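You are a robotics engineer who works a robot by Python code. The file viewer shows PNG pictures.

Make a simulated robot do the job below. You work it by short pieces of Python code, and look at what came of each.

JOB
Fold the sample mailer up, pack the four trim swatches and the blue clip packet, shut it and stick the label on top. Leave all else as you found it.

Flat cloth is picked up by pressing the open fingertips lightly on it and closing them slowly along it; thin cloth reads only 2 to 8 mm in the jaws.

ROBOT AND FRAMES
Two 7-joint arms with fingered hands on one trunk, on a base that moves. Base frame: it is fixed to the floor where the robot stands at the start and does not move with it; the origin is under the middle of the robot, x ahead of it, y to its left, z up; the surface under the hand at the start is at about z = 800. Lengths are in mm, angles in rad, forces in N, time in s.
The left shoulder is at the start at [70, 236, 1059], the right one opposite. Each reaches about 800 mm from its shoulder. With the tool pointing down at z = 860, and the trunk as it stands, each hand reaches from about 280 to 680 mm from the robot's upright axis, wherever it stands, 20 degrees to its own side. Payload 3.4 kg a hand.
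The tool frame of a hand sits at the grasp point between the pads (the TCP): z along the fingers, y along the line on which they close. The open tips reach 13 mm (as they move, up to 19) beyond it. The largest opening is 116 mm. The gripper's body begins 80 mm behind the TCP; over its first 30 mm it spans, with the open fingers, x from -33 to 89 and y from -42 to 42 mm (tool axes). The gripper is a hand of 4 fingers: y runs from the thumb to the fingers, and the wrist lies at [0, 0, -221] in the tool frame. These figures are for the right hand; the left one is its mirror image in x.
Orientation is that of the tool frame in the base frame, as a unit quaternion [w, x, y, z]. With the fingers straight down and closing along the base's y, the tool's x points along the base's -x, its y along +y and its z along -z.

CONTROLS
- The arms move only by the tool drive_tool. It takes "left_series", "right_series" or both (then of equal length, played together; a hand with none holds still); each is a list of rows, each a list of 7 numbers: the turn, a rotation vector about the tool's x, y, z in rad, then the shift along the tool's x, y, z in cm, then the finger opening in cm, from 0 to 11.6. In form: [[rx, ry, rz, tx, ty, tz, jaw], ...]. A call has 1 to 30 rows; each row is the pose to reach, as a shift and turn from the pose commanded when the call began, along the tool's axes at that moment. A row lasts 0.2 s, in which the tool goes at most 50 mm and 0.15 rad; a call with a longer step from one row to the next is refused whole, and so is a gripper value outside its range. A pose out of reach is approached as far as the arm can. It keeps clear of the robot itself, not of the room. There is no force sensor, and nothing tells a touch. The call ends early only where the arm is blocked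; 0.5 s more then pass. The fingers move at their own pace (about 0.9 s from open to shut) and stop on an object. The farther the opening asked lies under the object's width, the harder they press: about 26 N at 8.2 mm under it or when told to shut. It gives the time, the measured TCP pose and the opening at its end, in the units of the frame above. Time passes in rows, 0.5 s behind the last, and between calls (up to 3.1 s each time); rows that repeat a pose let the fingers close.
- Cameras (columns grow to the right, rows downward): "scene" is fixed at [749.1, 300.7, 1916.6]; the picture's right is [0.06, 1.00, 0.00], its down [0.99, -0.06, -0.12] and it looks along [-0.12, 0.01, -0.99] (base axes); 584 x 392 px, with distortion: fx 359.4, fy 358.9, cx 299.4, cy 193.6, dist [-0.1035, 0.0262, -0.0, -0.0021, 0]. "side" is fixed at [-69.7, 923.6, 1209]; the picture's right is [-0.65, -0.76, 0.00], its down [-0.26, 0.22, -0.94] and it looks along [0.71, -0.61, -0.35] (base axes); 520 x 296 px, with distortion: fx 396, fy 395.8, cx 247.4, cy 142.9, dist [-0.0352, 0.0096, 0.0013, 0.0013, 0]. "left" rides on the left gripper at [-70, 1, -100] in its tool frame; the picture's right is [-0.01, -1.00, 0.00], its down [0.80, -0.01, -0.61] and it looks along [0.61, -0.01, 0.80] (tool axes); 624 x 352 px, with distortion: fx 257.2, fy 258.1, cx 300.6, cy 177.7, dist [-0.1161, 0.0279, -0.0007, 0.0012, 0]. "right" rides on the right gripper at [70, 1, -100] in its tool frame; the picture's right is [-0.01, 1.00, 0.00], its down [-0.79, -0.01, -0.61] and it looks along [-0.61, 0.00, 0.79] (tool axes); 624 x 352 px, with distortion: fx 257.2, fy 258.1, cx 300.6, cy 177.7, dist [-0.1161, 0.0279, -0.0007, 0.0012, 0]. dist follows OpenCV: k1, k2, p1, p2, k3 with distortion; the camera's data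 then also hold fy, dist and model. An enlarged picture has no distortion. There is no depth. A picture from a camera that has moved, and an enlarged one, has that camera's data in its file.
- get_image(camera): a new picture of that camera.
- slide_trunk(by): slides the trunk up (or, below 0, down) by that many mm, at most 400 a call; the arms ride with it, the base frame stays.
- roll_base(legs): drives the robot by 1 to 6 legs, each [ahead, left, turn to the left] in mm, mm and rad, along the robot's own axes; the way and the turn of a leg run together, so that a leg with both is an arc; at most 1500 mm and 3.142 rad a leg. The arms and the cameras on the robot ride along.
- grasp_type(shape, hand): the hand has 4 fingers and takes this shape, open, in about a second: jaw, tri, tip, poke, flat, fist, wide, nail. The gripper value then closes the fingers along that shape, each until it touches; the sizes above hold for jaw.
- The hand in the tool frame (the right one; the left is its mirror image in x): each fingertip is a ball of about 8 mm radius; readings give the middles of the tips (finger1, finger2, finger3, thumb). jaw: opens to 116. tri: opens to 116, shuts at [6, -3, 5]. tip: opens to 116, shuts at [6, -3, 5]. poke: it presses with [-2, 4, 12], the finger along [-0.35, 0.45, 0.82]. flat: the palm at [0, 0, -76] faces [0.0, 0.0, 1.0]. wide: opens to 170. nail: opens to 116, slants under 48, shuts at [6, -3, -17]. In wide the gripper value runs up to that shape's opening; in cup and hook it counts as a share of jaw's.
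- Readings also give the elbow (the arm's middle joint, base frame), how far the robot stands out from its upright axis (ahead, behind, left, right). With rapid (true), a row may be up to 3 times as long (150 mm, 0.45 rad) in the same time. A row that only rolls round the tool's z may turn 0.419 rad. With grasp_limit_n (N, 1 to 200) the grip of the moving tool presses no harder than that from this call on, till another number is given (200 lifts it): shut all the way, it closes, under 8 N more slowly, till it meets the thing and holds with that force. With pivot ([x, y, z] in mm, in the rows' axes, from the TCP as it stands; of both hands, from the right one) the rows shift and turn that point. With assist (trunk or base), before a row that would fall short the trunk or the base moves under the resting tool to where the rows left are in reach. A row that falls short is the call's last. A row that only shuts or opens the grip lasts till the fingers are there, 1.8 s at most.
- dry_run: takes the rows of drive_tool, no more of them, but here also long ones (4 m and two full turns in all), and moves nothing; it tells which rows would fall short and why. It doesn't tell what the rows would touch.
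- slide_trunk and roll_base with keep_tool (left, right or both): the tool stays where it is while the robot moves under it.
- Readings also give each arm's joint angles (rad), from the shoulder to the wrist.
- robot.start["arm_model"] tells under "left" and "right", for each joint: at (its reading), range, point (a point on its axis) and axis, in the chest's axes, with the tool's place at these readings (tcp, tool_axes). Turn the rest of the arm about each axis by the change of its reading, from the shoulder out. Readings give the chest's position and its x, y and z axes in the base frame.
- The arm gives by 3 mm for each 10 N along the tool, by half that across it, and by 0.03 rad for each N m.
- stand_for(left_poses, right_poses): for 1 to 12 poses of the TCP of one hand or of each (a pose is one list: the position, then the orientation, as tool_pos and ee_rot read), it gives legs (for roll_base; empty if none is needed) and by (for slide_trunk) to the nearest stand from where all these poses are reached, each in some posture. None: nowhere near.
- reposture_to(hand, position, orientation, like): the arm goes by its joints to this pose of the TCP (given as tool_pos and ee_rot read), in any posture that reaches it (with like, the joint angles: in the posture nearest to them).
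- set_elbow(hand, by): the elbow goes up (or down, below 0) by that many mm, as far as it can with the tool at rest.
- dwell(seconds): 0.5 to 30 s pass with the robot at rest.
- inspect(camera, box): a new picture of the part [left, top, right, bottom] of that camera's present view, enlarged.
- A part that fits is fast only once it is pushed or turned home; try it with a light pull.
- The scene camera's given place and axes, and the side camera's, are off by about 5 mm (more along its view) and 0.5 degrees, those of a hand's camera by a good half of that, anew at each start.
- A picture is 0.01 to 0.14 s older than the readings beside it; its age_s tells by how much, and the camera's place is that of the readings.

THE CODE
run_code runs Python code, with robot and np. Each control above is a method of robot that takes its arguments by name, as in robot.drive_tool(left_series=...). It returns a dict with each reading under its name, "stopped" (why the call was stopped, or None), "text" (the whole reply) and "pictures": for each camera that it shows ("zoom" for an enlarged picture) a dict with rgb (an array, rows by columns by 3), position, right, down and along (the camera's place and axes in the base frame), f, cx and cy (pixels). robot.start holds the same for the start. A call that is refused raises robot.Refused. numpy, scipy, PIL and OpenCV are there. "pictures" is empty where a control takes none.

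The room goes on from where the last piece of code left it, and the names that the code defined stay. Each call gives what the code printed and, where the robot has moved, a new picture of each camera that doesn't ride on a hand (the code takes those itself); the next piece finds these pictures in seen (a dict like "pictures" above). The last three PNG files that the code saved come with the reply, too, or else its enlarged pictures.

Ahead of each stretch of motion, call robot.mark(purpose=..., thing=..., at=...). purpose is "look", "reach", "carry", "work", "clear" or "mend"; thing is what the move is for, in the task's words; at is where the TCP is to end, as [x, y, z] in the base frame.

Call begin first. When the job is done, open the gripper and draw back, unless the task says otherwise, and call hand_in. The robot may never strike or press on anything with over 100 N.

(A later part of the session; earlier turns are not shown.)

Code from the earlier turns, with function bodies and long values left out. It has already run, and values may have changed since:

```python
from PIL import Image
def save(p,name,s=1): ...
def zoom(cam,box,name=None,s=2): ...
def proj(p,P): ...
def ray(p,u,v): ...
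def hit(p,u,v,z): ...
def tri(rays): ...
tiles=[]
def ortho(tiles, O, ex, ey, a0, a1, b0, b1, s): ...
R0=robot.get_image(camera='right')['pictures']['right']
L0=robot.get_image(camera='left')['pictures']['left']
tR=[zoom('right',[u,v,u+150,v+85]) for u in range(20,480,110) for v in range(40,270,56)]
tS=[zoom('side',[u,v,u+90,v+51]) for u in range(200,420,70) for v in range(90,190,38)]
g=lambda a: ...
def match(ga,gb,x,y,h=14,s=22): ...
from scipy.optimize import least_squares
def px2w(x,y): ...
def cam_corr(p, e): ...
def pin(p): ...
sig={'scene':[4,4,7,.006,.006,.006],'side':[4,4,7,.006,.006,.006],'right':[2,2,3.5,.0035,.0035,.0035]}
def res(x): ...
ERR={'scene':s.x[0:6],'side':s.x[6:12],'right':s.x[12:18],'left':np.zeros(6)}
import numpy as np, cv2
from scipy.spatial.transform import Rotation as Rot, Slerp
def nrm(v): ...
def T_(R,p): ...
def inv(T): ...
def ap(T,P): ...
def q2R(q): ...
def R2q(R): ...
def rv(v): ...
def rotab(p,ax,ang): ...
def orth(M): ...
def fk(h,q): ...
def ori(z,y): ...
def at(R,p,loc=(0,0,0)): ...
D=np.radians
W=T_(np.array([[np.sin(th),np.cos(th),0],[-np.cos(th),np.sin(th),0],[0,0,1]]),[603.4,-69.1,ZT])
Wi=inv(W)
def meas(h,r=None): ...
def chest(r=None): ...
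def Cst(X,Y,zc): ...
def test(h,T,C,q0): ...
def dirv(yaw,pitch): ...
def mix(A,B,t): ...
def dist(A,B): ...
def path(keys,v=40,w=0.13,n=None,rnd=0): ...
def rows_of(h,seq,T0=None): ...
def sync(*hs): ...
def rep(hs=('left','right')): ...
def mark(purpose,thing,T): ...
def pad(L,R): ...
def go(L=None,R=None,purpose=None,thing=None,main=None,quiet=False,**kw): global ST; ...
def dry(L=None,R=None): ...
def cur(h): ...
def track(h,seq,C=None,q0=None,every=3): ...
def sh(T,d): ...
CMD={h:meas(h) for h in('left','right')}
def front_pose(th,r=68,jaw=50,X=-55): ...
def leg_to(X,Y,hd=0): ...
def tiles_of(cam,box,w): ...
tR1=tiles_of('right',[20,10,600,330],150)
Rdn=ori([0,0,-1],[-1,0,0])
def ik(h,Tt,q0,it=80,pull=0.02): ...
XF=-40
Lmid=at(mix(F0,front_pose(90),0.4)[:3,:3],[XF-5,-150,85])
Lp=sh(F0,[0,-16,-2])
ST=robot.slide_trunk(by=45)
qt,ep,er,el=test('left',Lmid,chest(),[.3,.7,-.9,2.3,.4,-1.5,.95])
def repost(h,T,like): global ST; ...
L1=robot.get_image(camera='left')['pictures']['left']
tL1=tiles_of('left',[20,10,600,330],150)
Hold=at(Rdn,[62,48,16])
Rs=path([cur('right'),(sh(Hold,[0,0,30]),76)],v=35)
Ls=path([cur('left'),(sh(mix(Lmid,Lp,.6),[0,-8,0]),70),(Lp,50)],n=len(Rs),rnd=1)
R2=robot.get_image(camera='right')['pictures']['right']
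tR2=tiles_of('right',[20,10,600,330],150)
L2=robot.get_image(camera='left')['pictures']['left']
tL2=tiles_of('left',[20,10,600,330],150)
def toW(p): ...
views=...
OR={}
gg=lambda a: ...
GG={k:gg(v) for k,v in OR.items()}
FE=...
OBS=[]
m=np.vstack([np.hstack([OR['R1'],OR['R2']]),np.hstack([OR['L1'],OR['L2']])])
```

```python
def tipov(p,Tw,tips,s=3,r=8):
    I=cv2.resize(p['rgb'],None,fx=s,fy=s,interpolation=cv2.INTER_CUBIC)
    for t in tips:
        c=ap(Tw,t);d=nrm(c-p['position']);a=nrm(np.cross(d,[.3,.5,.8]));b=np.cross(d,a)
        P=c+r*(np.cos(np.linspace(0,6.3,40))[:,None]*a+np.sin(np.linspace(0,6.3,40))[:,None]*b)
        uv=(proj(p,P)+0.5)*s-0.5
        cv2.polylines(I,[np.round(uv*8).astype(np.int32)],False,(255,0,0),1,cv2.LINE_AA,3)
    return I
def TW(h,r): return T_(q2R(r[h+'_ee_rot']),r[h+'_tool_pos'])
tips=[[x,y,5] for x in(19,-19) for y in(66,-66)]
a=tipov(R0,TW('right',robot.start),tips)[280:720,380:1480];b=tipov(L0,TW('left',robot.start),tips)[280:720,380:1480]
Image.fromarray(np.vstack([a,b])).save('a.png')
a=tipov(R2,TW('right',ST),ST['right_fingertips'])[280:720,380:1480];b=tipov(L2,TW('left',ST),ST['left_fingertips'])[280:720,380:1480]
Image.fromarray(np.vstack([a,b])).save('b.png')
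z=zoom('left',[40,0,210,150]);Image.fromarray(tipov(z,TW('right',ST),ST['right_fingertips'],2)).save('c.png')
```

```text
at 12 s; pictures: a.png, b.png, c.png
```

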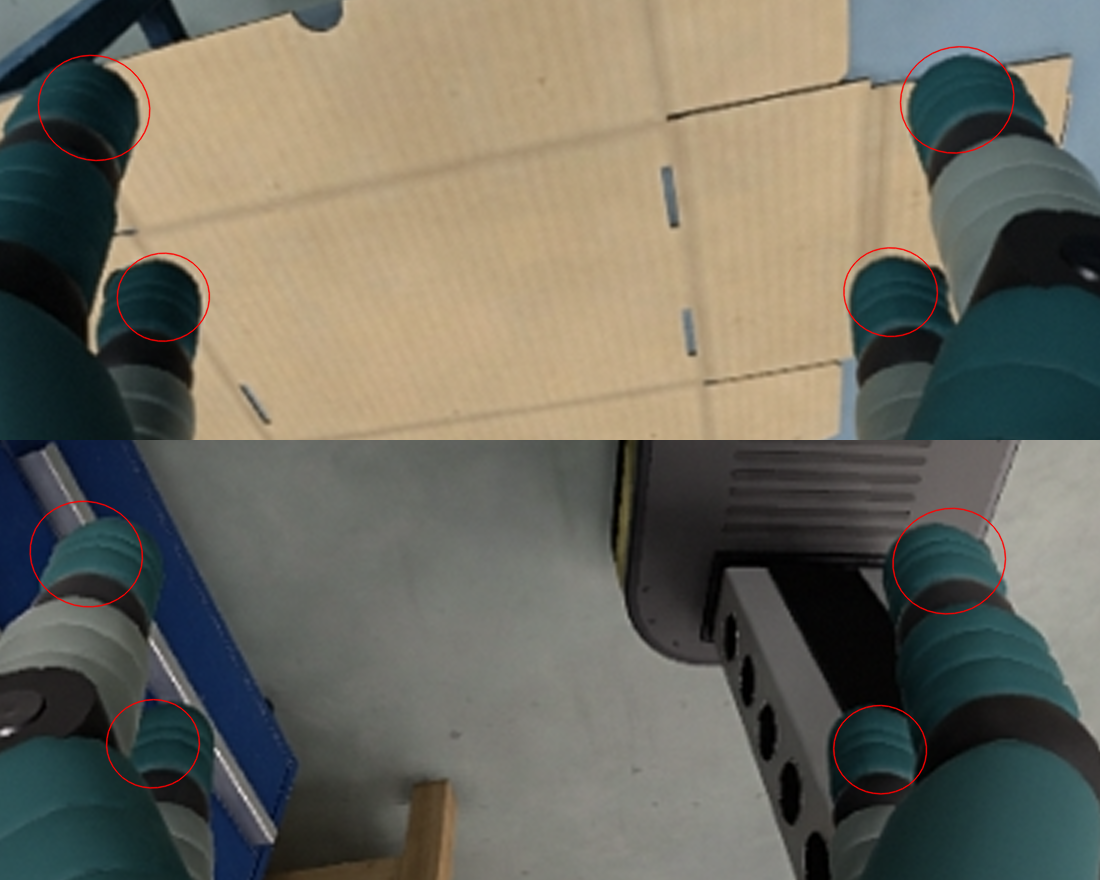

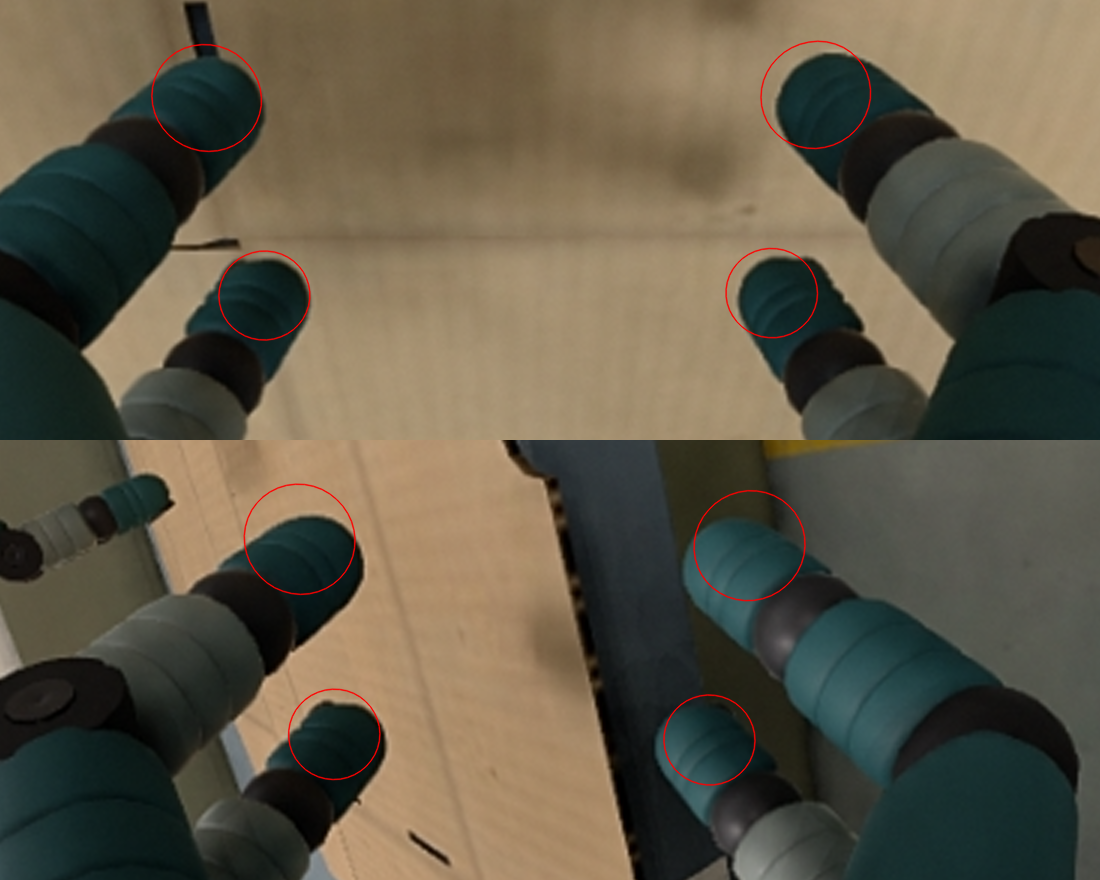

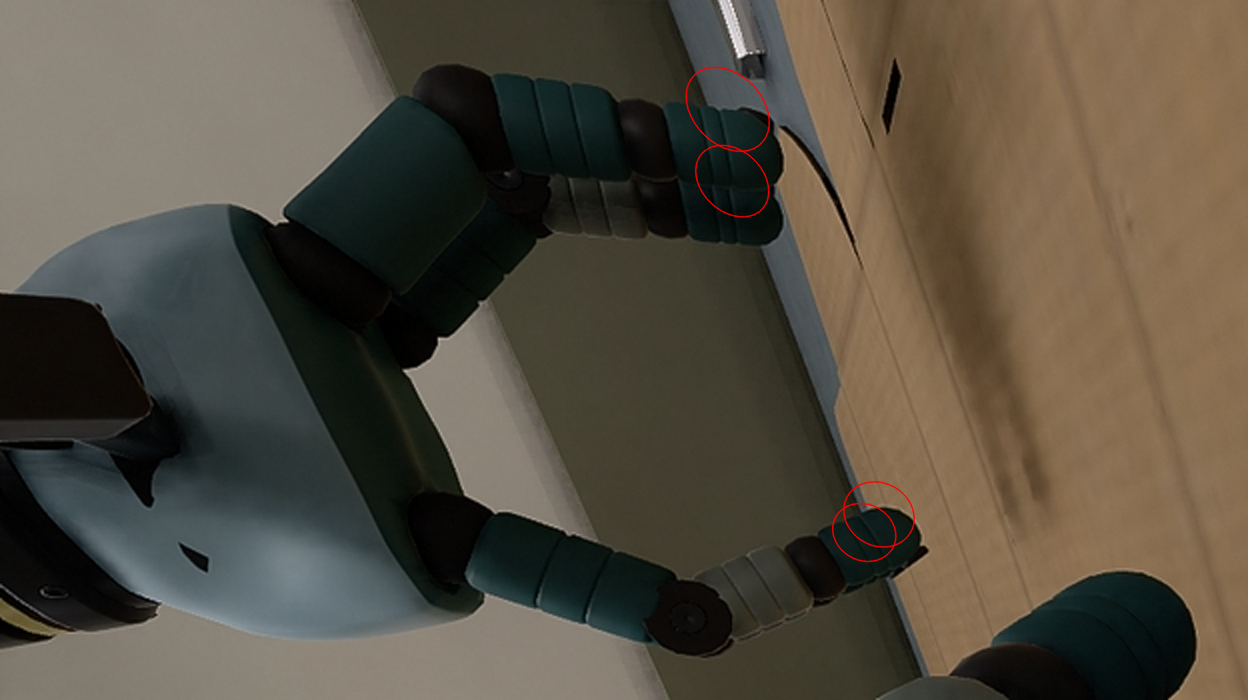

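```python
# tip edge observations: (cam, picture, tool pose, tip, du, dv in 3x px)
TO=[('right',R0,TW('right',robot.start),[19,-66,5],-12,3),('right',R0,TW('right',robot.start),[-19,-66,5],-8,7),('right',R0,TW('right',robot.start),[19,66,5],8,8),('right',R0,TW('right',robot.start),[-19,66,5],7,8),
('left',L0,TW('left',robot.start),[-19,66,5],19,16),('left',L0,TW('left',robot.start),[-19,-66,5],-9,15),('left',L0,TW('left',robot.start),[19,66,5],13,6),('left',L0,TW('left',robot.start),[19,-66,5],-4,0)]
def edges(p,c,r,side):
    d=nrm(c-p['position']);a=nrm(np.cross(d,[.3,.5,.8]));b=np.cross(d,a);t=np.linspace(0,6.3,200)[:,None]
    uv=proj(p,c+r*(np.cos(t)*a+np.sin(t)*b));return np.array([uv[:,0].max() if side else uv[:,0].min(),uv[:,1].min()])
TO2=[]
for c,p,T,t,du,dv in TO:
    P=ap(T,t);side=proj(p,P)[0]<300;TO2.append((c,p,P,side,edges(p,P,8,side)+np.array([du,dv])/3))
cams=['scene','side','right','left'];hv=['R0','R1','R2','L1','L2'];sig['left']=sig['right']
def res(x):
    E={c:x[6*i:6*i+6] for i,c in enumerate(cams)};V={k:x[24+6*i:30+6*i] for i,k in enumerate(hv)};z=x[54];rr=x[55];P=x[56:].reshape(-1,2)
    C={}
    r=[]
    for i,k,c,cam,uv in OBS:
        if k not in C: C[k]=cam_corr(cam,E[c]+V.get(k,0))
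        r.append((proj(C[k],[*P[i],z])-uv)/(0.1 if c in('scene','side') else .25))
    for c,p,Pt,side,uv in TO2: r.append((edges(cam_corr(p,E[c]),Pt,rr,side)-uv)/1.0)
    return np.concatenate(r+[E[k]/sig[k] for k in E]+[V[k]/[.6,.6,.6,.0015,.0015,.0015] for k in V]+[[(rr-7.8)/.4]])
x0=np.r_[ERR['scene'],ERR['side'],ERR['right'],np.zeros(36),3,8,np.array(FE,float).ravel()]
s=least_squares(res,x0,x_scale='jac',loss='soft_l1');cov=np.linalg.inv(s.jac.T@s.jac)
print(s.x[:54].reshape(-1,6).round(4),s.x[54:56],np.sqrt(np.diag(cov))[54:58],np.sqrt(np.mean(s.fun**2)))
P=s.x[56:].reshape(-1,2);F_=np.array(FE,float)
A=cv2.estimateAffinePartial2D(F_,P,method=cv2.LMEDS)[0];print(A)
```

```text
[[ 0.8583 -1.8277  4.656  -0.0001  0.0003 -0.0014]
 [-1.0703  2.3684 -7.5929  0.0031  0.0036  0.0013]
 [ 0.922  -0.4278  2.0569  0.0026 -0.0033 -0.0009]
 [-0.6376 -0.7353 -6.1493 -0.0011 -0.0012  0.0015]
 [ 0.1756  0.6243 -0.0654 -0.0006  0.0015 -0.0001]
 [ 0.704  -0.3002  0.1606 -0.0001 -0.0001  0.    ]
 [ 0.3912  0.1459 -0.0954  0.001  -0.0007  0.0004]
 [-0.1583 -0.8542 -0.0543 -0.0002  0.0002 -0.0006]
 [ 0.1475 -0.5832 -0.5463  0.0009 -0.0004  0.0007]] [3.11151853 7.49706075] [0.82005644 0.32766167 0.62606992 0.71046642] 0.42813163748212585
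[[ 0.99852796  0.00015091 -0.82586325]
 [-0.00015091  0.99852796  0.67323078]]
at 12 s; pictures: none, as the robot has not moved
```

```python
for i,c in enumerate(cams): ERR[c]=s.x[6*i:6*i+6].copy()
B=T_(np.eye(3),[-0.8,0.7,0])
Hold=at(Rdn,[61,48,15])
Rs=path([cur('right'),(sh(Hold,[0,0,8]),76),(Hold,76,4)],v=12)
F0=front_pose(0,r=82,X=XF)
Ls=path([cur('left'),(sh(F0,[0,0,-2]),50)],n=len(Rs))
go(L=Ls,R=Rs,purpose='reach',thing='sample mailer')
Ls=path([cur('left'),(sh(F0,[0,0,20]),50),(front_pose(24,r=72,X=XF),50)],v=8)+[(front_pose(t,r=r,X=XF),50) for t,r in((32,69),(40,67))]
go(L=Ls,purpose='work',thing='sample mailer front wall')
def pic(cam,name=None,s=2):
    p=robot.get_image(camera=cam)['pictures'][cam]
    if name: save(p,name,s)
    return p
pic('left','a.png');zoom('side',[290,70,480,180],'b.png',2.5)
```

```text
t 13.4 rows 4
left at [ -39.9 -157.    20. ] off [0.1 1.1 0.1] 0.003 gap 50.3 q [ 0.06  0.78 -1.16  2.27 -0.47 -0.97  1.1 ] tips [[-19, 33, 4], [19, 34, 5], [20, -33, 5], [-19, -33, 4]]
right at [61.3 47.4 15.6] off [ 0.3 -0.6  0.6] 0.005 gap 76.8 q [ 1.33  0.09 -1.69  0.81 -1.65  1.3   2.31] tips [[19, 45, 6], [-19, 45, 5], [-19, -46, 5], [20, -47, 5]]
t 15.6 rows 8
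left at [ -41.  -121.5   61.4] off [-1.  -2.9 -0.2] 0.002 gap 47.4 q [ 0.36  0.62 -0.95  2.27  0.34 -1.43  0.93] tips [[-20, 28, 4], [19, 28, 4], [19, -34, 4], [-19, -33, 6]]
right at [61.  47.8 19.8] off [-0.  -0.2  4.8] 0.003 gap 76.3 q [ 1.33  0.08 -1.69  0.8  -1.65  1.31  2.31] tips [[18, 46, 5], [-19, 45, 5], [-19, -46, 5], [18, -46, 5]]
at 16 s; pictures: scene, side, a.png, b.png
```

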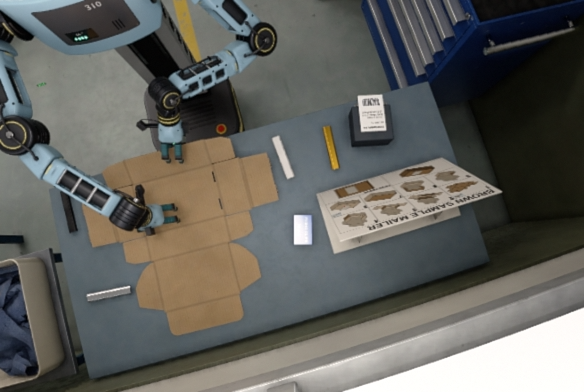

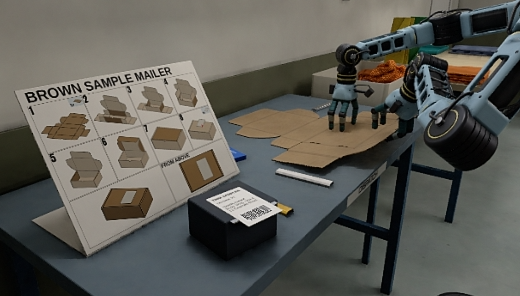

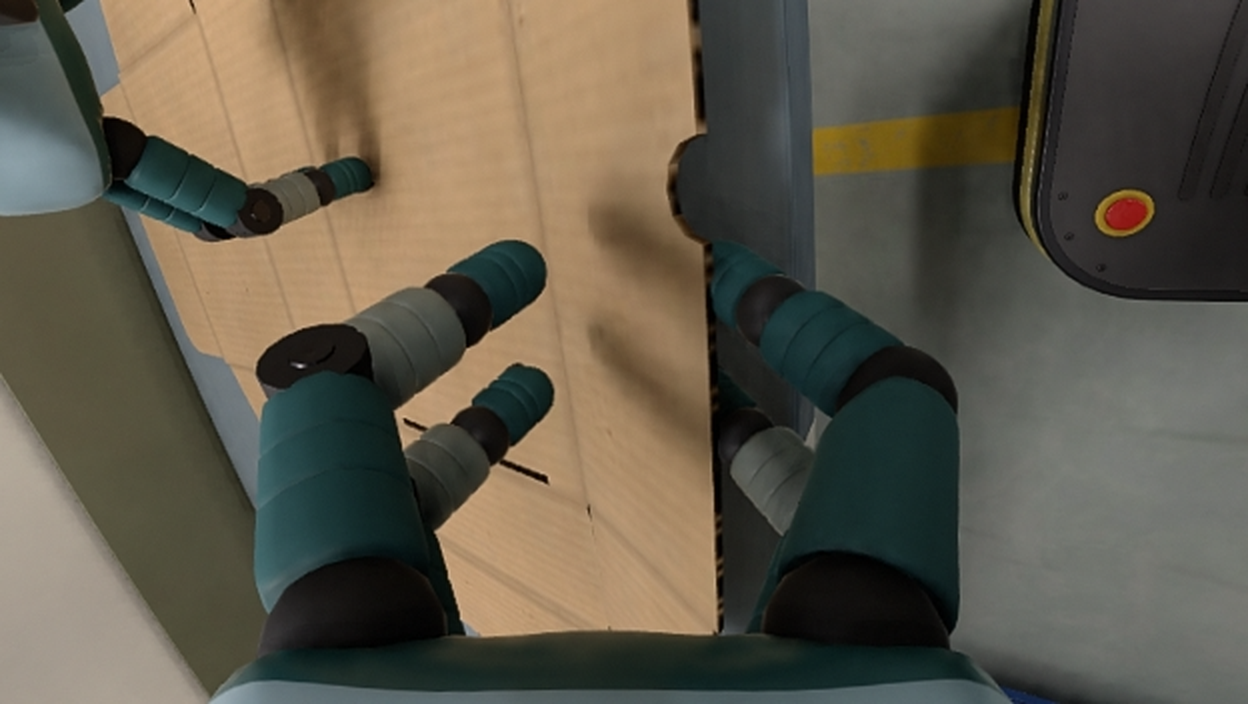

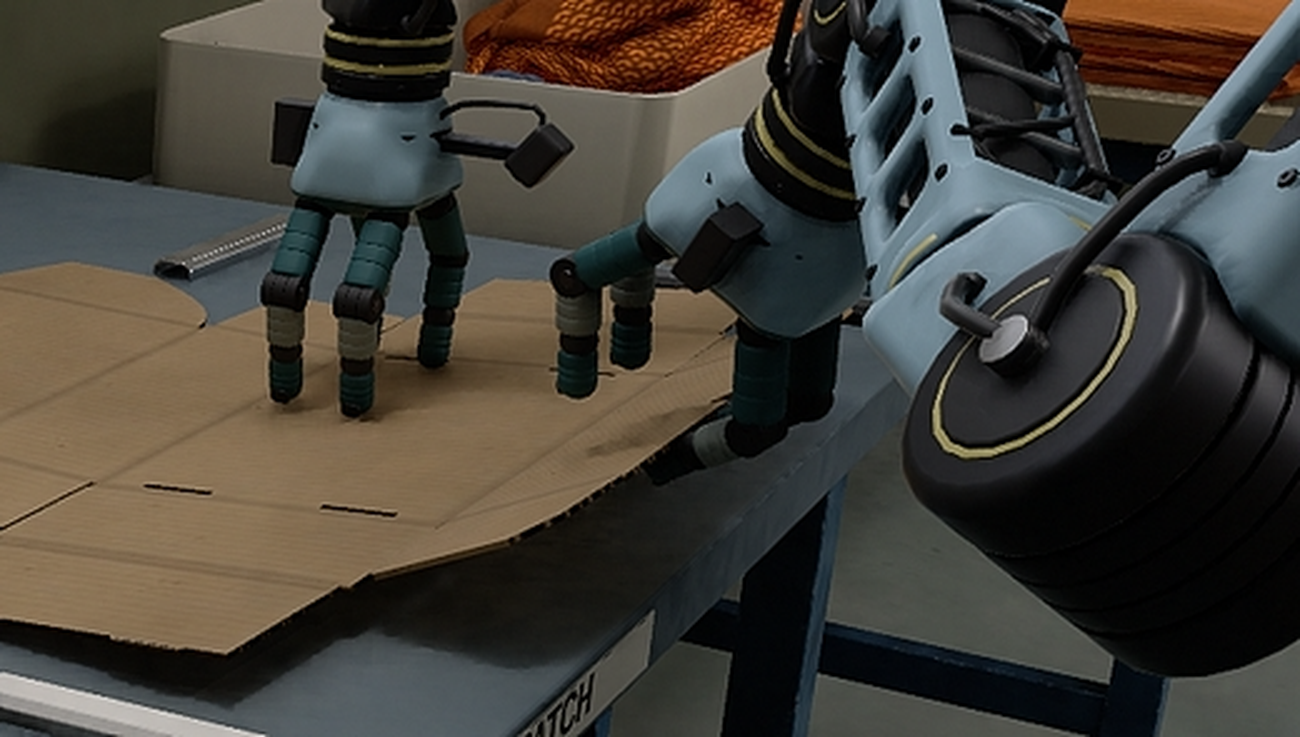

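```python
lib3=r'''
HZ=1.5
def boxT(S):
    return T_(Rot.from_euler('xyz',[S.get('rx',0),S.get('ry',0),S.get('rz',0)],degrees=True).as_matrix(),[S.get('x',0),S.get('y',0),S.get('z',0)])
def mirx(P): return [(-x,y) for x,y in P]
PAN={'base':[(-131.5,-81.5),(131.5,-81.5),(131.5,81.5),(-131.5,81.5)],
 'front':[(-128,-81.5),(-128,-165),(-11,-165),(-7.5,-157),(0,-154),(7.5,-157),(11,-165),(128,-165),(128,-81.5)],
 'back':[(-128,81.5),(-128,164.5),(128,164.5),(128,81.5)],
 'lid':[(-120,164.5),(-120,323.5),(120,323.5),(120,164.5)],
 'tuck':[(-115,323.5),(-115,380),(-109,395),(-94,401),(94,401),(109,395),(115,380),(115,323.5)]}
for s_,f in (('R',lambda P:P),('L',mirx)):
    PAN['ef'+s_]=f([(127.5,-85),(201,-85),(204.5,-88),(204.5,-147),(180,-159),(127.5,-162.5)])
    PAN['eb'+s_]=f([(127.5,85),(201,85),(204.5,88),(204.5,147),(180,159),(127.5,162.5)])
    PAN['o'+s_]=f([(131.5,-83),(214,-83),(214,83),(131.5,83)])
    PAN['s'+s_]=f([(214,-79),(221.5,-79),(221.5,79),(214,79)])
    PAN['i'+s_]=f([(221.5,-79),(301.5,-76),(301.5,-59),(305,-57),(305,-29),(301.5,-27),(301.5,27),(305,29),(305,57),(301.5,59),(301.5,76),(221.5,79)])
    PAN['d'+s_]=f([(119.5,167),(133,169.5),(147,177),(165,194),(180,213),(193.5,234),(193.5,291),(119.5,317)])
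    PAN['slotf'+s_]=f([(122,-60),(126.5,-60),(126.5,-26),(122,-26)]);PAN['slotb'+s_]=f([(122,60),(126.5,60),(126.5,26),(122,26)])
def frames(S):
    F={'base':boxT(S)};g=lambda k:D(S.get(k,0))
    F['front']=F['base']@rotab([0,-81.5,HZ],[-1,0,0],g('front'))
    F['back']=F['base']@rotab([0,81.5,HZ],[1,0,0],g('back'))
    F['lid']=F['back']@rotab([0,164.5,HZ],[1,0,0],g('lid'))
    F['tuck']=F['lid']@rotab([0,323.5,HZ],[1,0,0],g('tuck'))
    for s_,m in (('R',1),('L',-1)):
        a=[0,-m,0]
        F['ef'+s_]=F['front']@rotab([m*127.5,0,HZ],a,g('ef'+s_))
        F['eb'+s_]=F['back']@rotab([m*127.5,0,HZ],a,g('eb'+s_))
        F['o'+s_]=F['base']@rotab([m*131.5,0,HZ],a,g('o'+s_))
        F['s'+s_]=F['o'+s_]@rotab([m*214,0,HZ],a,g('s'+s_))
        F['i'+s_]=F['s'+s_]@rotab([m*221.5,0,HZ],a,g('i'+s_))
        F['d'+s_]=F['lid']@rotab([m*119.5,0,HZ],a,g('d'+s_))
        F['slotf'+s_]=F['slotb'+s_]=F['base']
    return F
def bp(S,k,x,y,z=3): return ap(frames(S)[k],[x,y,z])
def camT(p,c): return toW(cam_corr(p,ERR[c]))
def draw(I,cam,P,s,col,closed=True):
    P=np.asarray(P,float)
    for a,b in zip(P,np.roll(P,-1,0) if closed else P[1:]):
        Q=a+(b-a)*np.linspace(0,1,12)[:,None];d=Q-cam['position'];zz=d@cam['along']
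        ok=(zz>15)&(np.linalg.norm(d,axis=1)<2.0*zz)
        if ok.sum()<2: continue
        uv=(proj(cam,Q[ok])+0.5)*s-0.5
        cv2.polylines(I,[np.round(np.clip(uv,-5000,5000)*8).astype(np.int32)],False,col,1,cv2.LINE_AA,3)
def ov(p,c,S,name=None,s=2,z=3,only=None):
    cam=camT(p,c);I=cv2.resize(p['rgb'],None,fx=s,fy=s,interpolation=cv2.INTER_CUBIC);F=frames(S)
    for k,P in PAN.items():
        if only and k not in only: continue
        draw(I,cam,ap(F[k],[(x,y,z) for x,y in P]),s,(0,255,0) if k in('base','front','back','lid','tuck') else (255,40,255))
    if name: Image.fromarray(I).save(name)
    return I
def fit(S,free,obs,s=2,prior=None):
    """obs: (picture, cam, panel, (x,y,z) flat coords, (u,v) in the s-times picture)"""
    C=[camT(o[0],o[1]) for o in obs]
    def r(x):
        S2=dict(S);S2.update(zip(free,x));F=frames(S2)
        return np.concatenate([(proj(c,ap(F[o[2]],o[3]))+.5)*s-.5-np.array(o[4]) for c,o in zip(C,obs)]+[0.02*(x-x0)])
    x0=np.array([S.get(k,0) for k in free],float);so=least_squares(r,x0)
    S2=dict(S);S2.update(zip(free,[round(float(v),1) for v in so.x]));print({k:S2[k] for k in free},'res',so.fun[:2*len(obs)].round(0));return S2
def box_of(cam,lo,hi,m=6):
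    p=camT(robot.start['pictures'][cam],cam);P=np.array([[x,y,z] for x in(lo[0],hi[0]) for y in(lo[1],hi[1]) for z in(lo[2],hi[2])],float)
    uv=proj(p,P);H,Wd=p['rgb'].shape[:2]
    return [int(max(0,uv[:,0].min()-m)),int(max(0,uv[:,1].min()-m)),int(min(Wd,uv[:,0].max()+m)),int(min(H,uv[:,1].max()+m))]
'''
exec(lib3)
S=dict(x=-0.8,y=0.7)
zs=zoom('side',[265,85,435,181]);zt=zoom('scene',[75,125,295,272]);pl=pic('left')
ov(zs,'side',S,'a.png',2.5);ov(zt,'scene',S,'b.png',2.5)
```

```text
at 16 s; pictures: a.png, b.png
```

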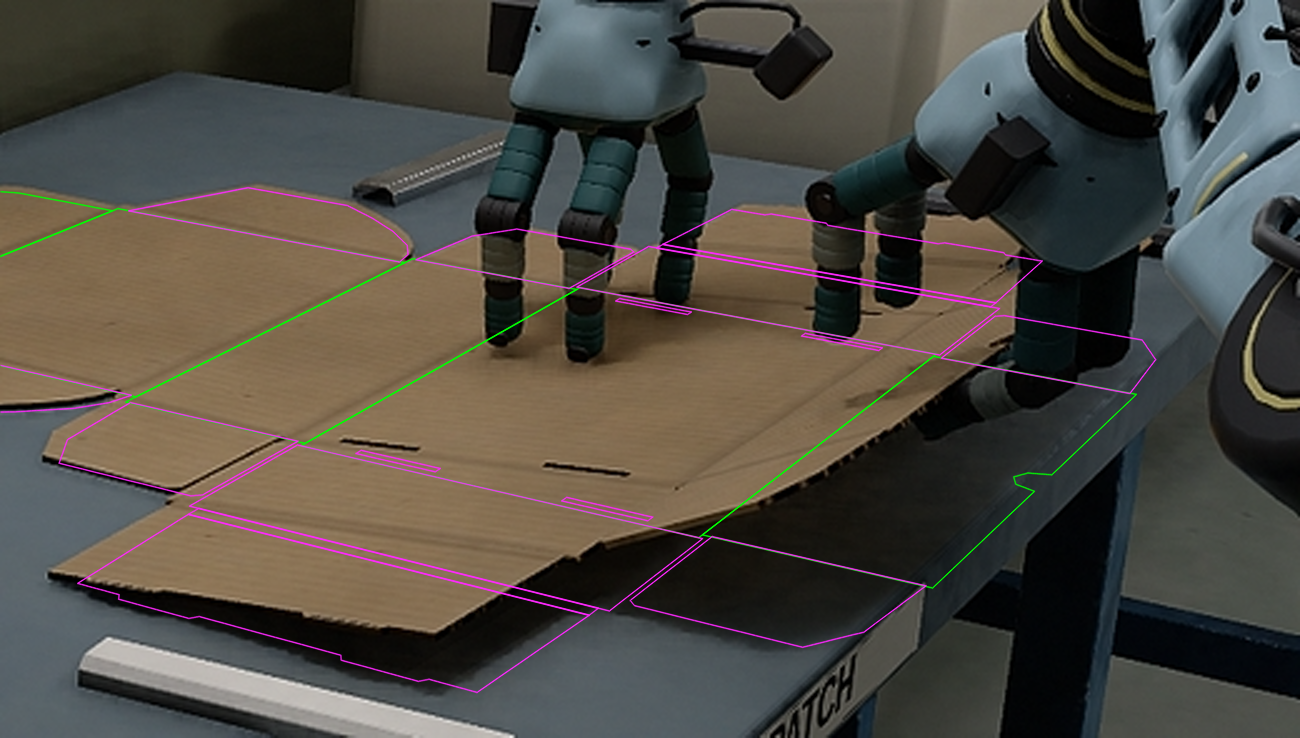

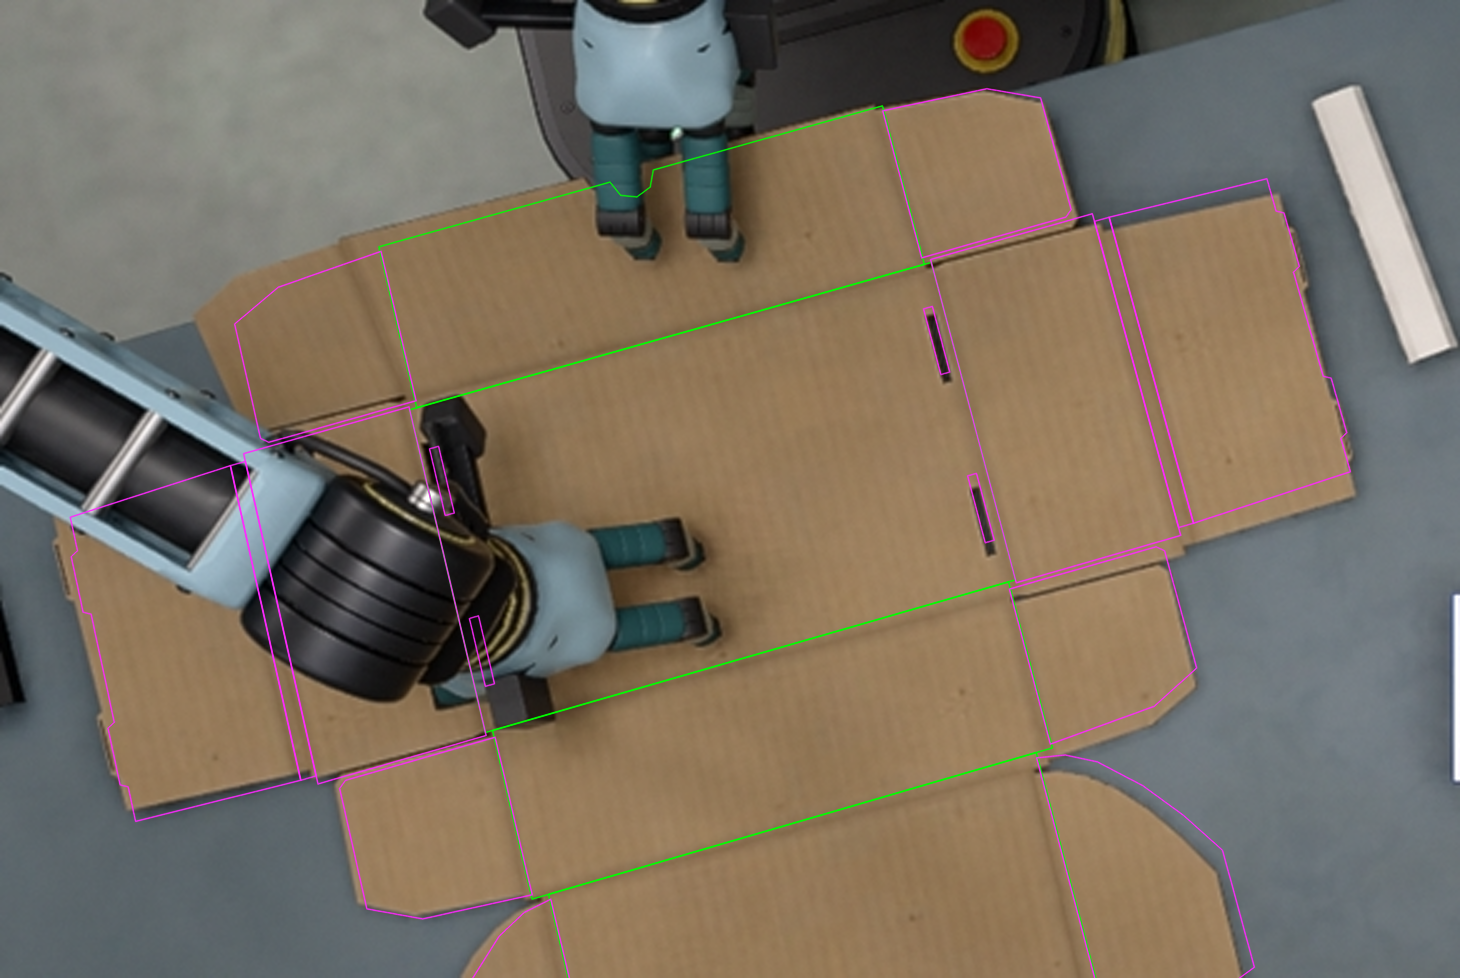

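```python
obs=[(zs,'side','base',(-124,60,3),(342,440)),(zs,'side','base',(-124,26,3),(418,448)),(zs,'side','base',(-124,-26,3),(545,464)),(zs,'side','base',(-124,-60,3),(628,473)),
(zs,'side','iL',(-301.5,76,3),(50,571)),(zs,'side','iL',(-301.5,-76,3),(437,631)),(zs,'side','front',(-128,-165,3),(768,496)),
(zt,'scene','base',(-124,-60,3),(931,315)),(zt,'scene','base',(-124,60,3),(991,554)),(zt,'scene','iL',(-301.5,-76,3),(1279,194)),(zt,'scene','iL',(-301.5,76,3),(1354,495)),(zt,'scene','iR',(301.5,76,3),(130,809)),(zt,'scene','front',(128,-165,3),(340,238)),(zt,'scene','front',(-128,-165,3),(877,105)),(zt,'scene','back',(-128,164.5,3),(1049,763))]
S=fit(S,['x','y','z','rx','ry','rz','front','back'],obs,2.5)
print(bp(S,'base',0,81.5,0),bp(S,'base',0,-81.5,0))
r_=robot.get_image(camera='right');print(r_['right_tool_pos'],r_['time_s']);ov(r_['pictures']['right'],'right',S,'a.png');ov(pl,'left',S,'b.png')
```

```text
{'x': -1.8, 'y': 7.5, 'z': 6.0, 'rx': -3.5, 'ry': 0.1, 'rz': -2.3, 'front': 21.8, 'back': -16.1} res [ -8.  -2.  -8.   4. -12.  10. -10.  16. -14.  -8. -18.  18. 113. -41.   4.  10.  -0.  11.   3.  14.   2.  14.  -2.   2.  12.   4.   5.  10.   6.   2.]
[ 1.45596369 88.78280023  1.02455161] [ -5.05596369 -73.78280023  10.97544839]
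Traceback (most recent call last):
  File "code28", line 7, in <module>
    r_=robot.get_image(camera='right');print(r_['right_tool_pos'],r_['time_s']);ov(r_['pictures']['right'],'right',S,'a.png');ov(pl,'left',S,'b.png')
                                             ~~^^^^^^^^^^^^^^^^^^
KeyError: 'right_tool_pos'
at 16 s; pictures: none, as the robot has not moved
```

```python
S=fit(dict(x=0,y=0),['x','y','z','rx','ry','rz','front','back'],obs[:6]+obs[7:],2.5)
print(bp(S,'base',0,81.5,0),bp(S,'base',0,-81.5,0))
print(r_['text'])
ov(r_['pictures']['right'],'right',S,'a.png');ov(pl,'left',S,'b.png');ov(zs,'side',S,'c.png',2.5)
```

```text
{'x': -2.8, 'y': 4.4, 'z': 10.0, 'rx': -6.6, 'ry': 0.0, 'rz': -1.7, 'front': 19.6, 'back': 7.1} res [-0. -0.  2.  1. -1. -1.  1.  0. -2. -0. -1.  1. -1. -0.  0.  1. -1. -1.  2.  1.  1.  1. -0. -2. -4. -2. -0.  0.]
[-0.39822443 85.32424672  0.63262223] [ -5.20177557 -76.52424672  19.36737777]
taken
at 16 s; pictures: a.png, b.png, c.png
```

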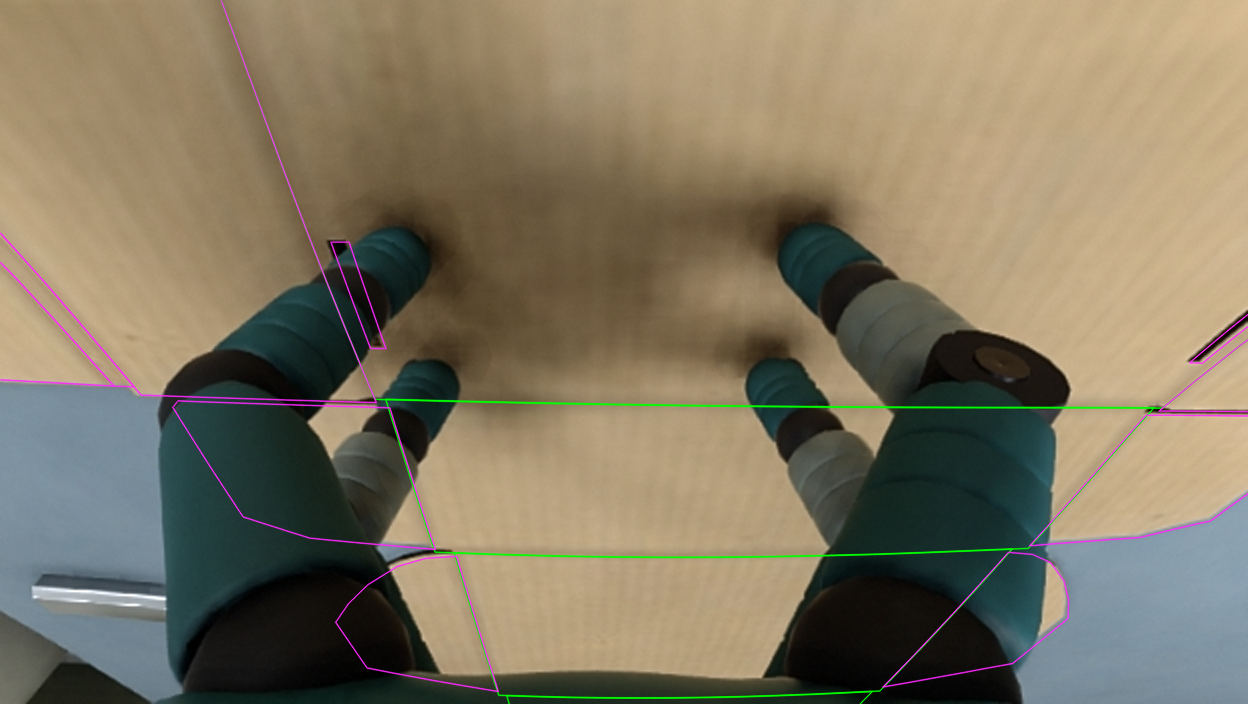

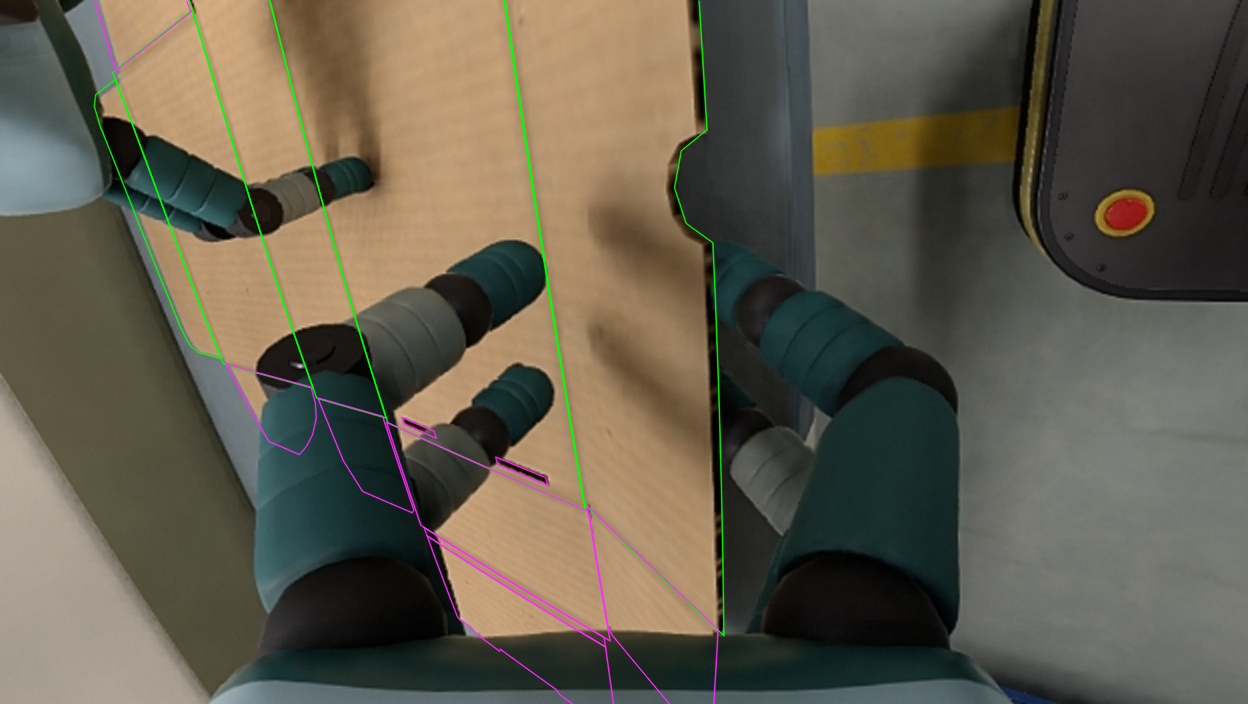

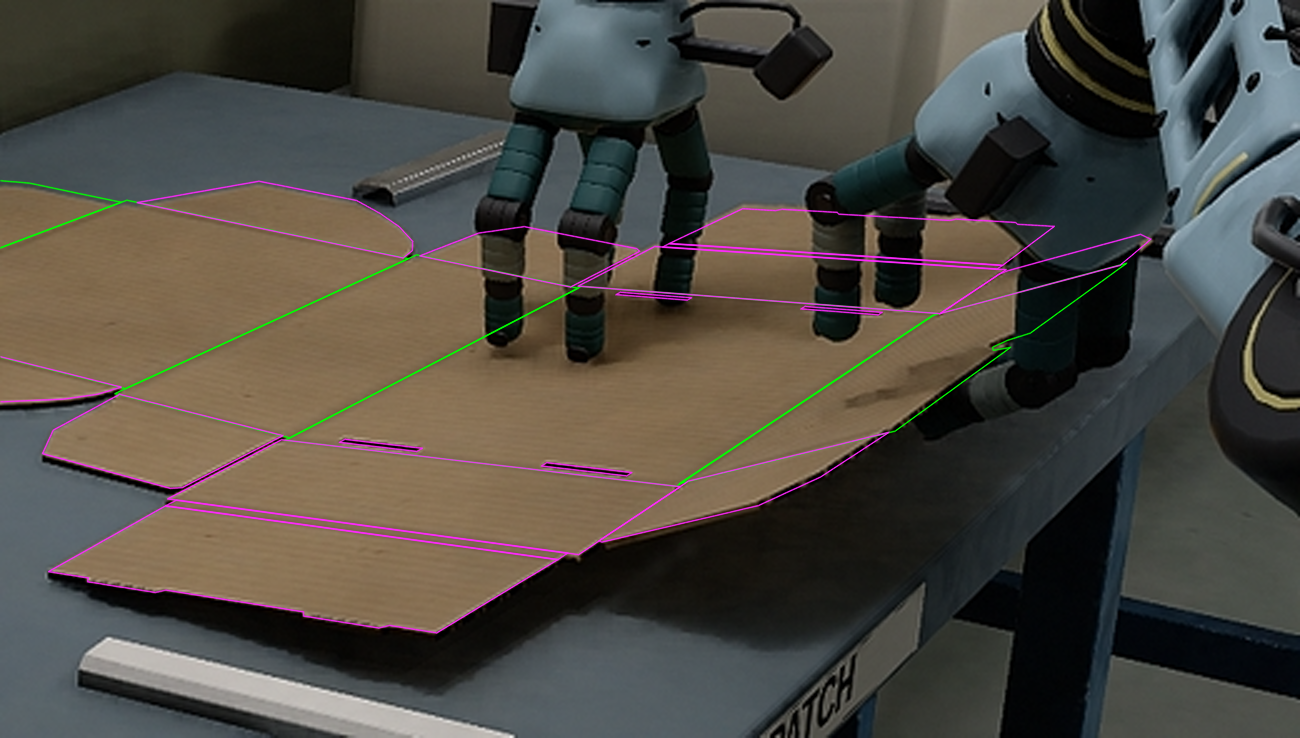

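```python
Bf=boxT(dict(x=-2.8,y=4.4,rz=-1.7))
def fp(t,r=66,jaw=50): return (Bf@front_pose(t,r=r,jaw=jaw,X=XF-2),jaw)
Ls=[cur('left')]+[fp(t,66,j) for t,j in zip([45,53,62,71,80,89,98,107,115,121,124,124],[48,46,44,42,40,38,36,34,32,30,30,30])]
Rs=[(sh(Hold,[0,0,-2.5]),76),(sh(Hold,[0,0,-5]),76)]
dry(L=Ls,R=Rs)
go(L=Ls,R=Rs,purpose='work',thing='sample mailer front wall')
zs=zoom('side',[265,85,435,181]);zt=zoom('scene',[75,125,295,272])
S=dict(x=-2.8,y=4.4,rz=-1.7,front=124)
ov(zs,'side',S,'a.png',2.5);ov(zt,'scene',S,'b.png',2.5)
```

```text
every row is in reach
left fingertips at the last pose, as now bent (base frame): [[594.0, -45.0, 874.0], [587.0, -8.0, 865.0], [539.0, -18.0, 864.0], [546.0, -54.0, 873.0]]
right fingertips at the last pose, as now bent (base frame): [[634.0, -76.0, 807.0], [672.0, -70.0, 807.0], [692.0, -159.0, 807.0], [656.0, -167.0, 807.0]]
t 19.2 rows 13
left at [-43.9 -25.1  71.8] off [ 1.7 -1.3  0.8] 0.002 gap 29.7 q [ 0.75  0.29 -0.76  1.52  0.9  -1.73  0.77] tips [[-19, 3, -4], [19, 3, -4], [19, -16, 0], [-18, -16, -1]]
right at [61.9 48.1 14.7] off [0.9 0.1 4.7] 0.003 gap 76.4 q [ 1.32  0.08 -1.69  0.8  -1.66  1.3   2.31] tips [[19, 44, 5], [-19, 46, 5], [-19, -46, 5], [19, -46, 5]]
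at 19 s; pictures: scene, side, a.png, b.png
```

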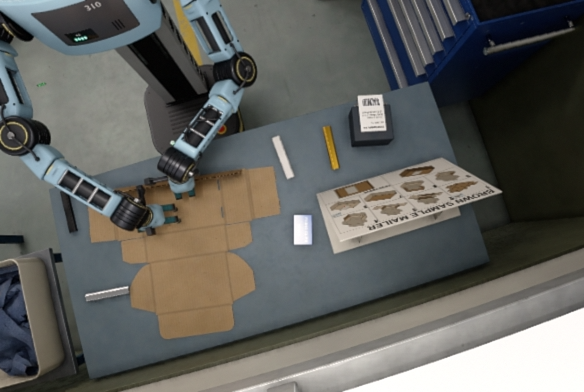

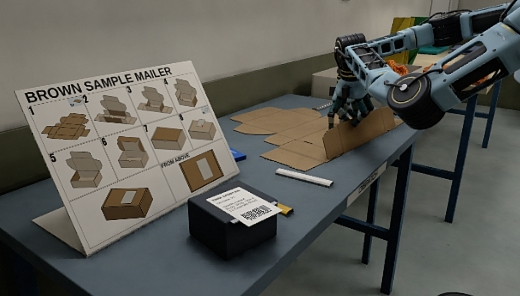

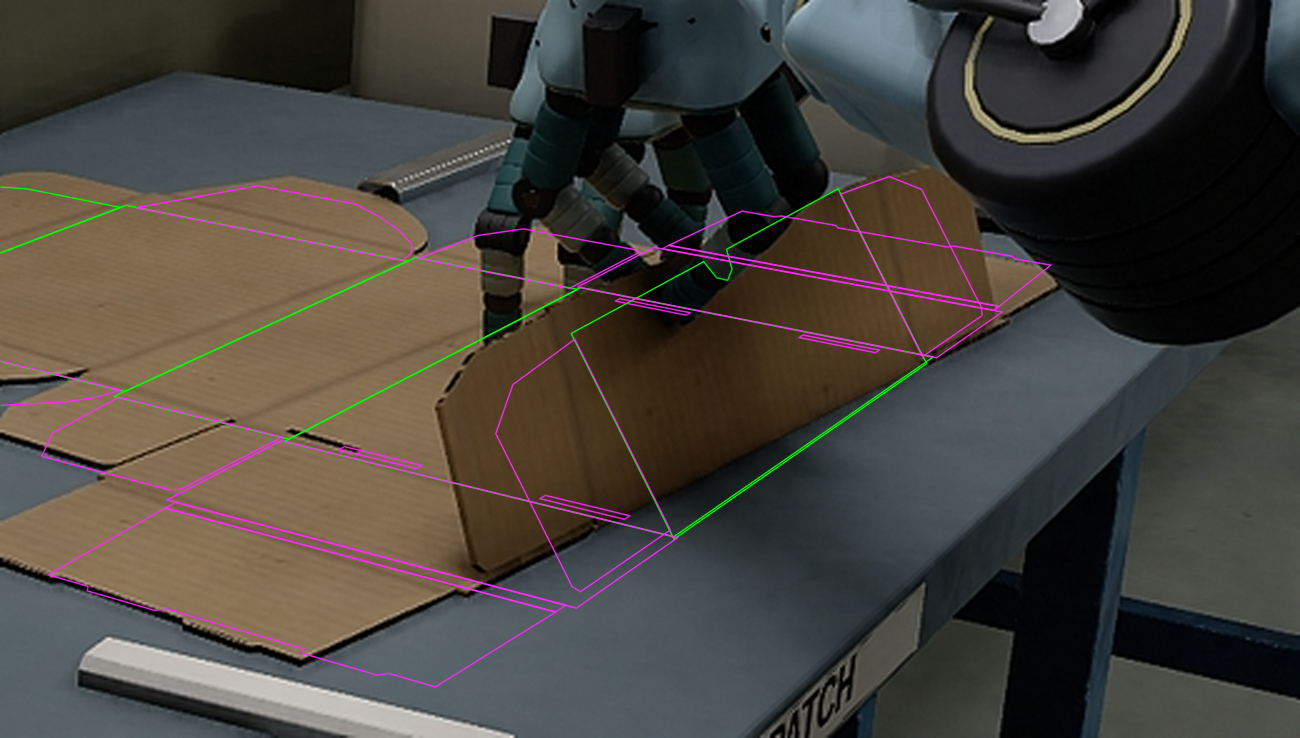

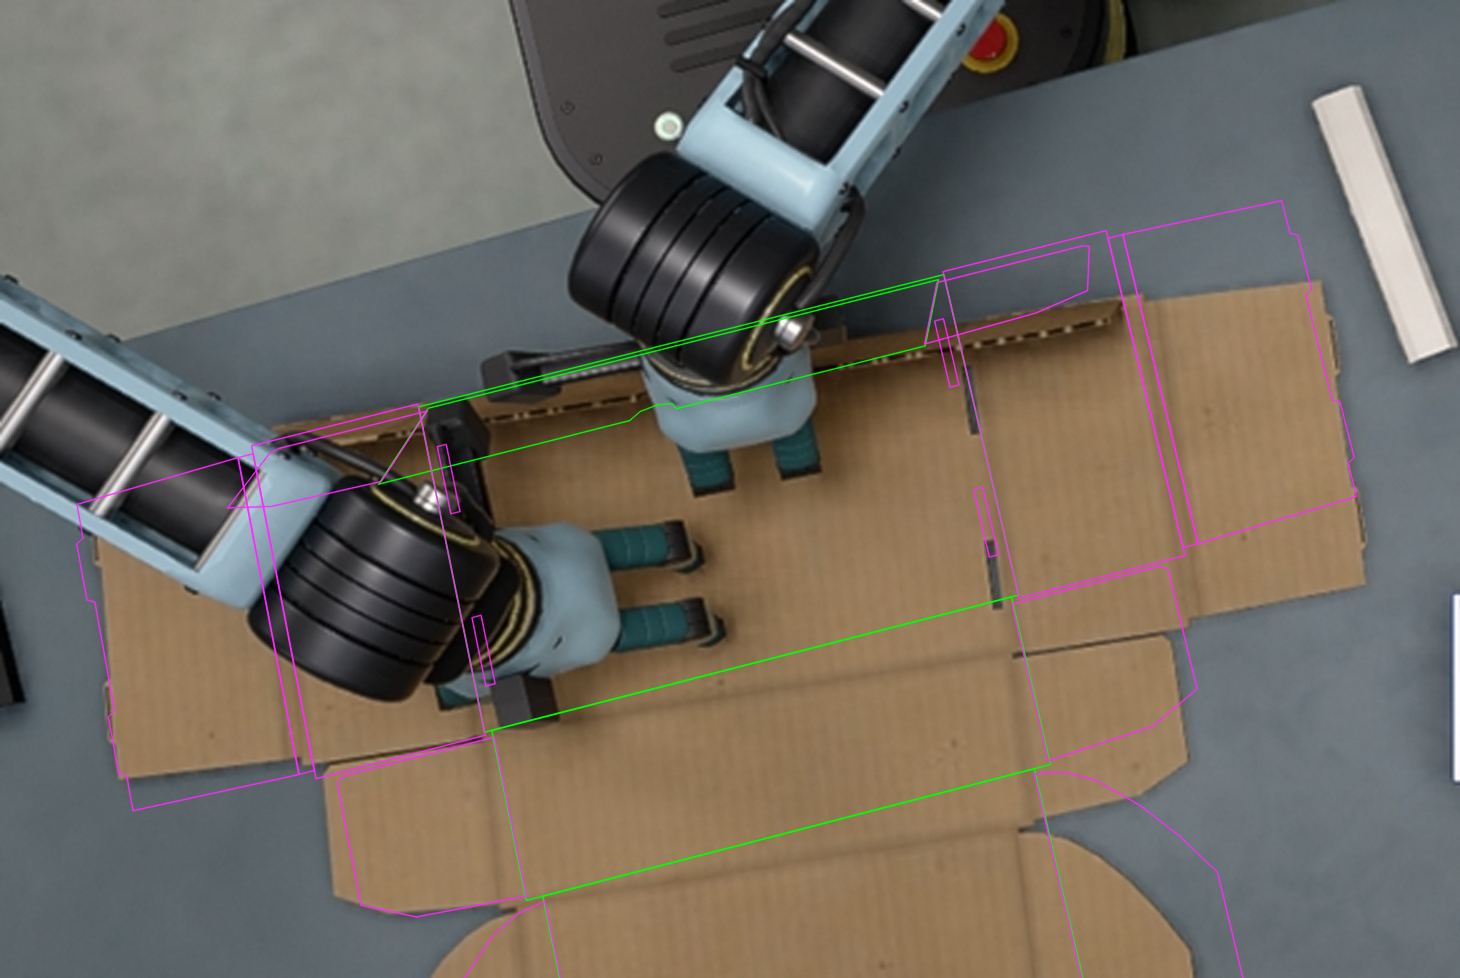

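```python
obs=[(zt,'scene','base',(-124,-26,3),(975,433)),(zt,'scene','base',(-124,60,3),(998,607)),(zt,'scene','iL',(-301.5,-76,3),(1321,282)),(zt,'scene','iL',(-301.5,76,3),(1365,584)),(zt,'scene','iR',(301.5,76,3),(120,777)),(zt,'scene','back',(-128,164.5,3),(1036,822)),(zt,'scene','back',(128,164.5,3),(499,908)),
(zs,'side','base',(-124,60,3),(289,431)),(zs,'side','iL',(-301.5,-76,3),(302,659)),(zs,'side','efL',(-204.5,-147,3),(437,406)),(zs,'side','efL',(-204.5,-88,3),(472,566)),(zs,'side','efR',(180,-159,3),(920,169))]
S=fit(S,['x','y','z','rx','rz','front'],obs,2.5)
ov(zs,'side',S,'a.png',2.5);ov(pic('left'),'left',S,'b.png');ov(pic('right'),'right',S,'c.png')
```

```text
{'x': -5.5, 'y': 18.2, 'z': 0.5, 'rx': -0.0, 'rz': -7.3, 'front': 111.4} res [ 0.  1. -0.  1. -1. -3.  1. -0.  0.  2. -2.  1.  1. -0.  0. -1.  1.  1. -6. -0.  1.  2.  5. -2.]
at 19 s; pictures: a.png, b.png, c.png
```

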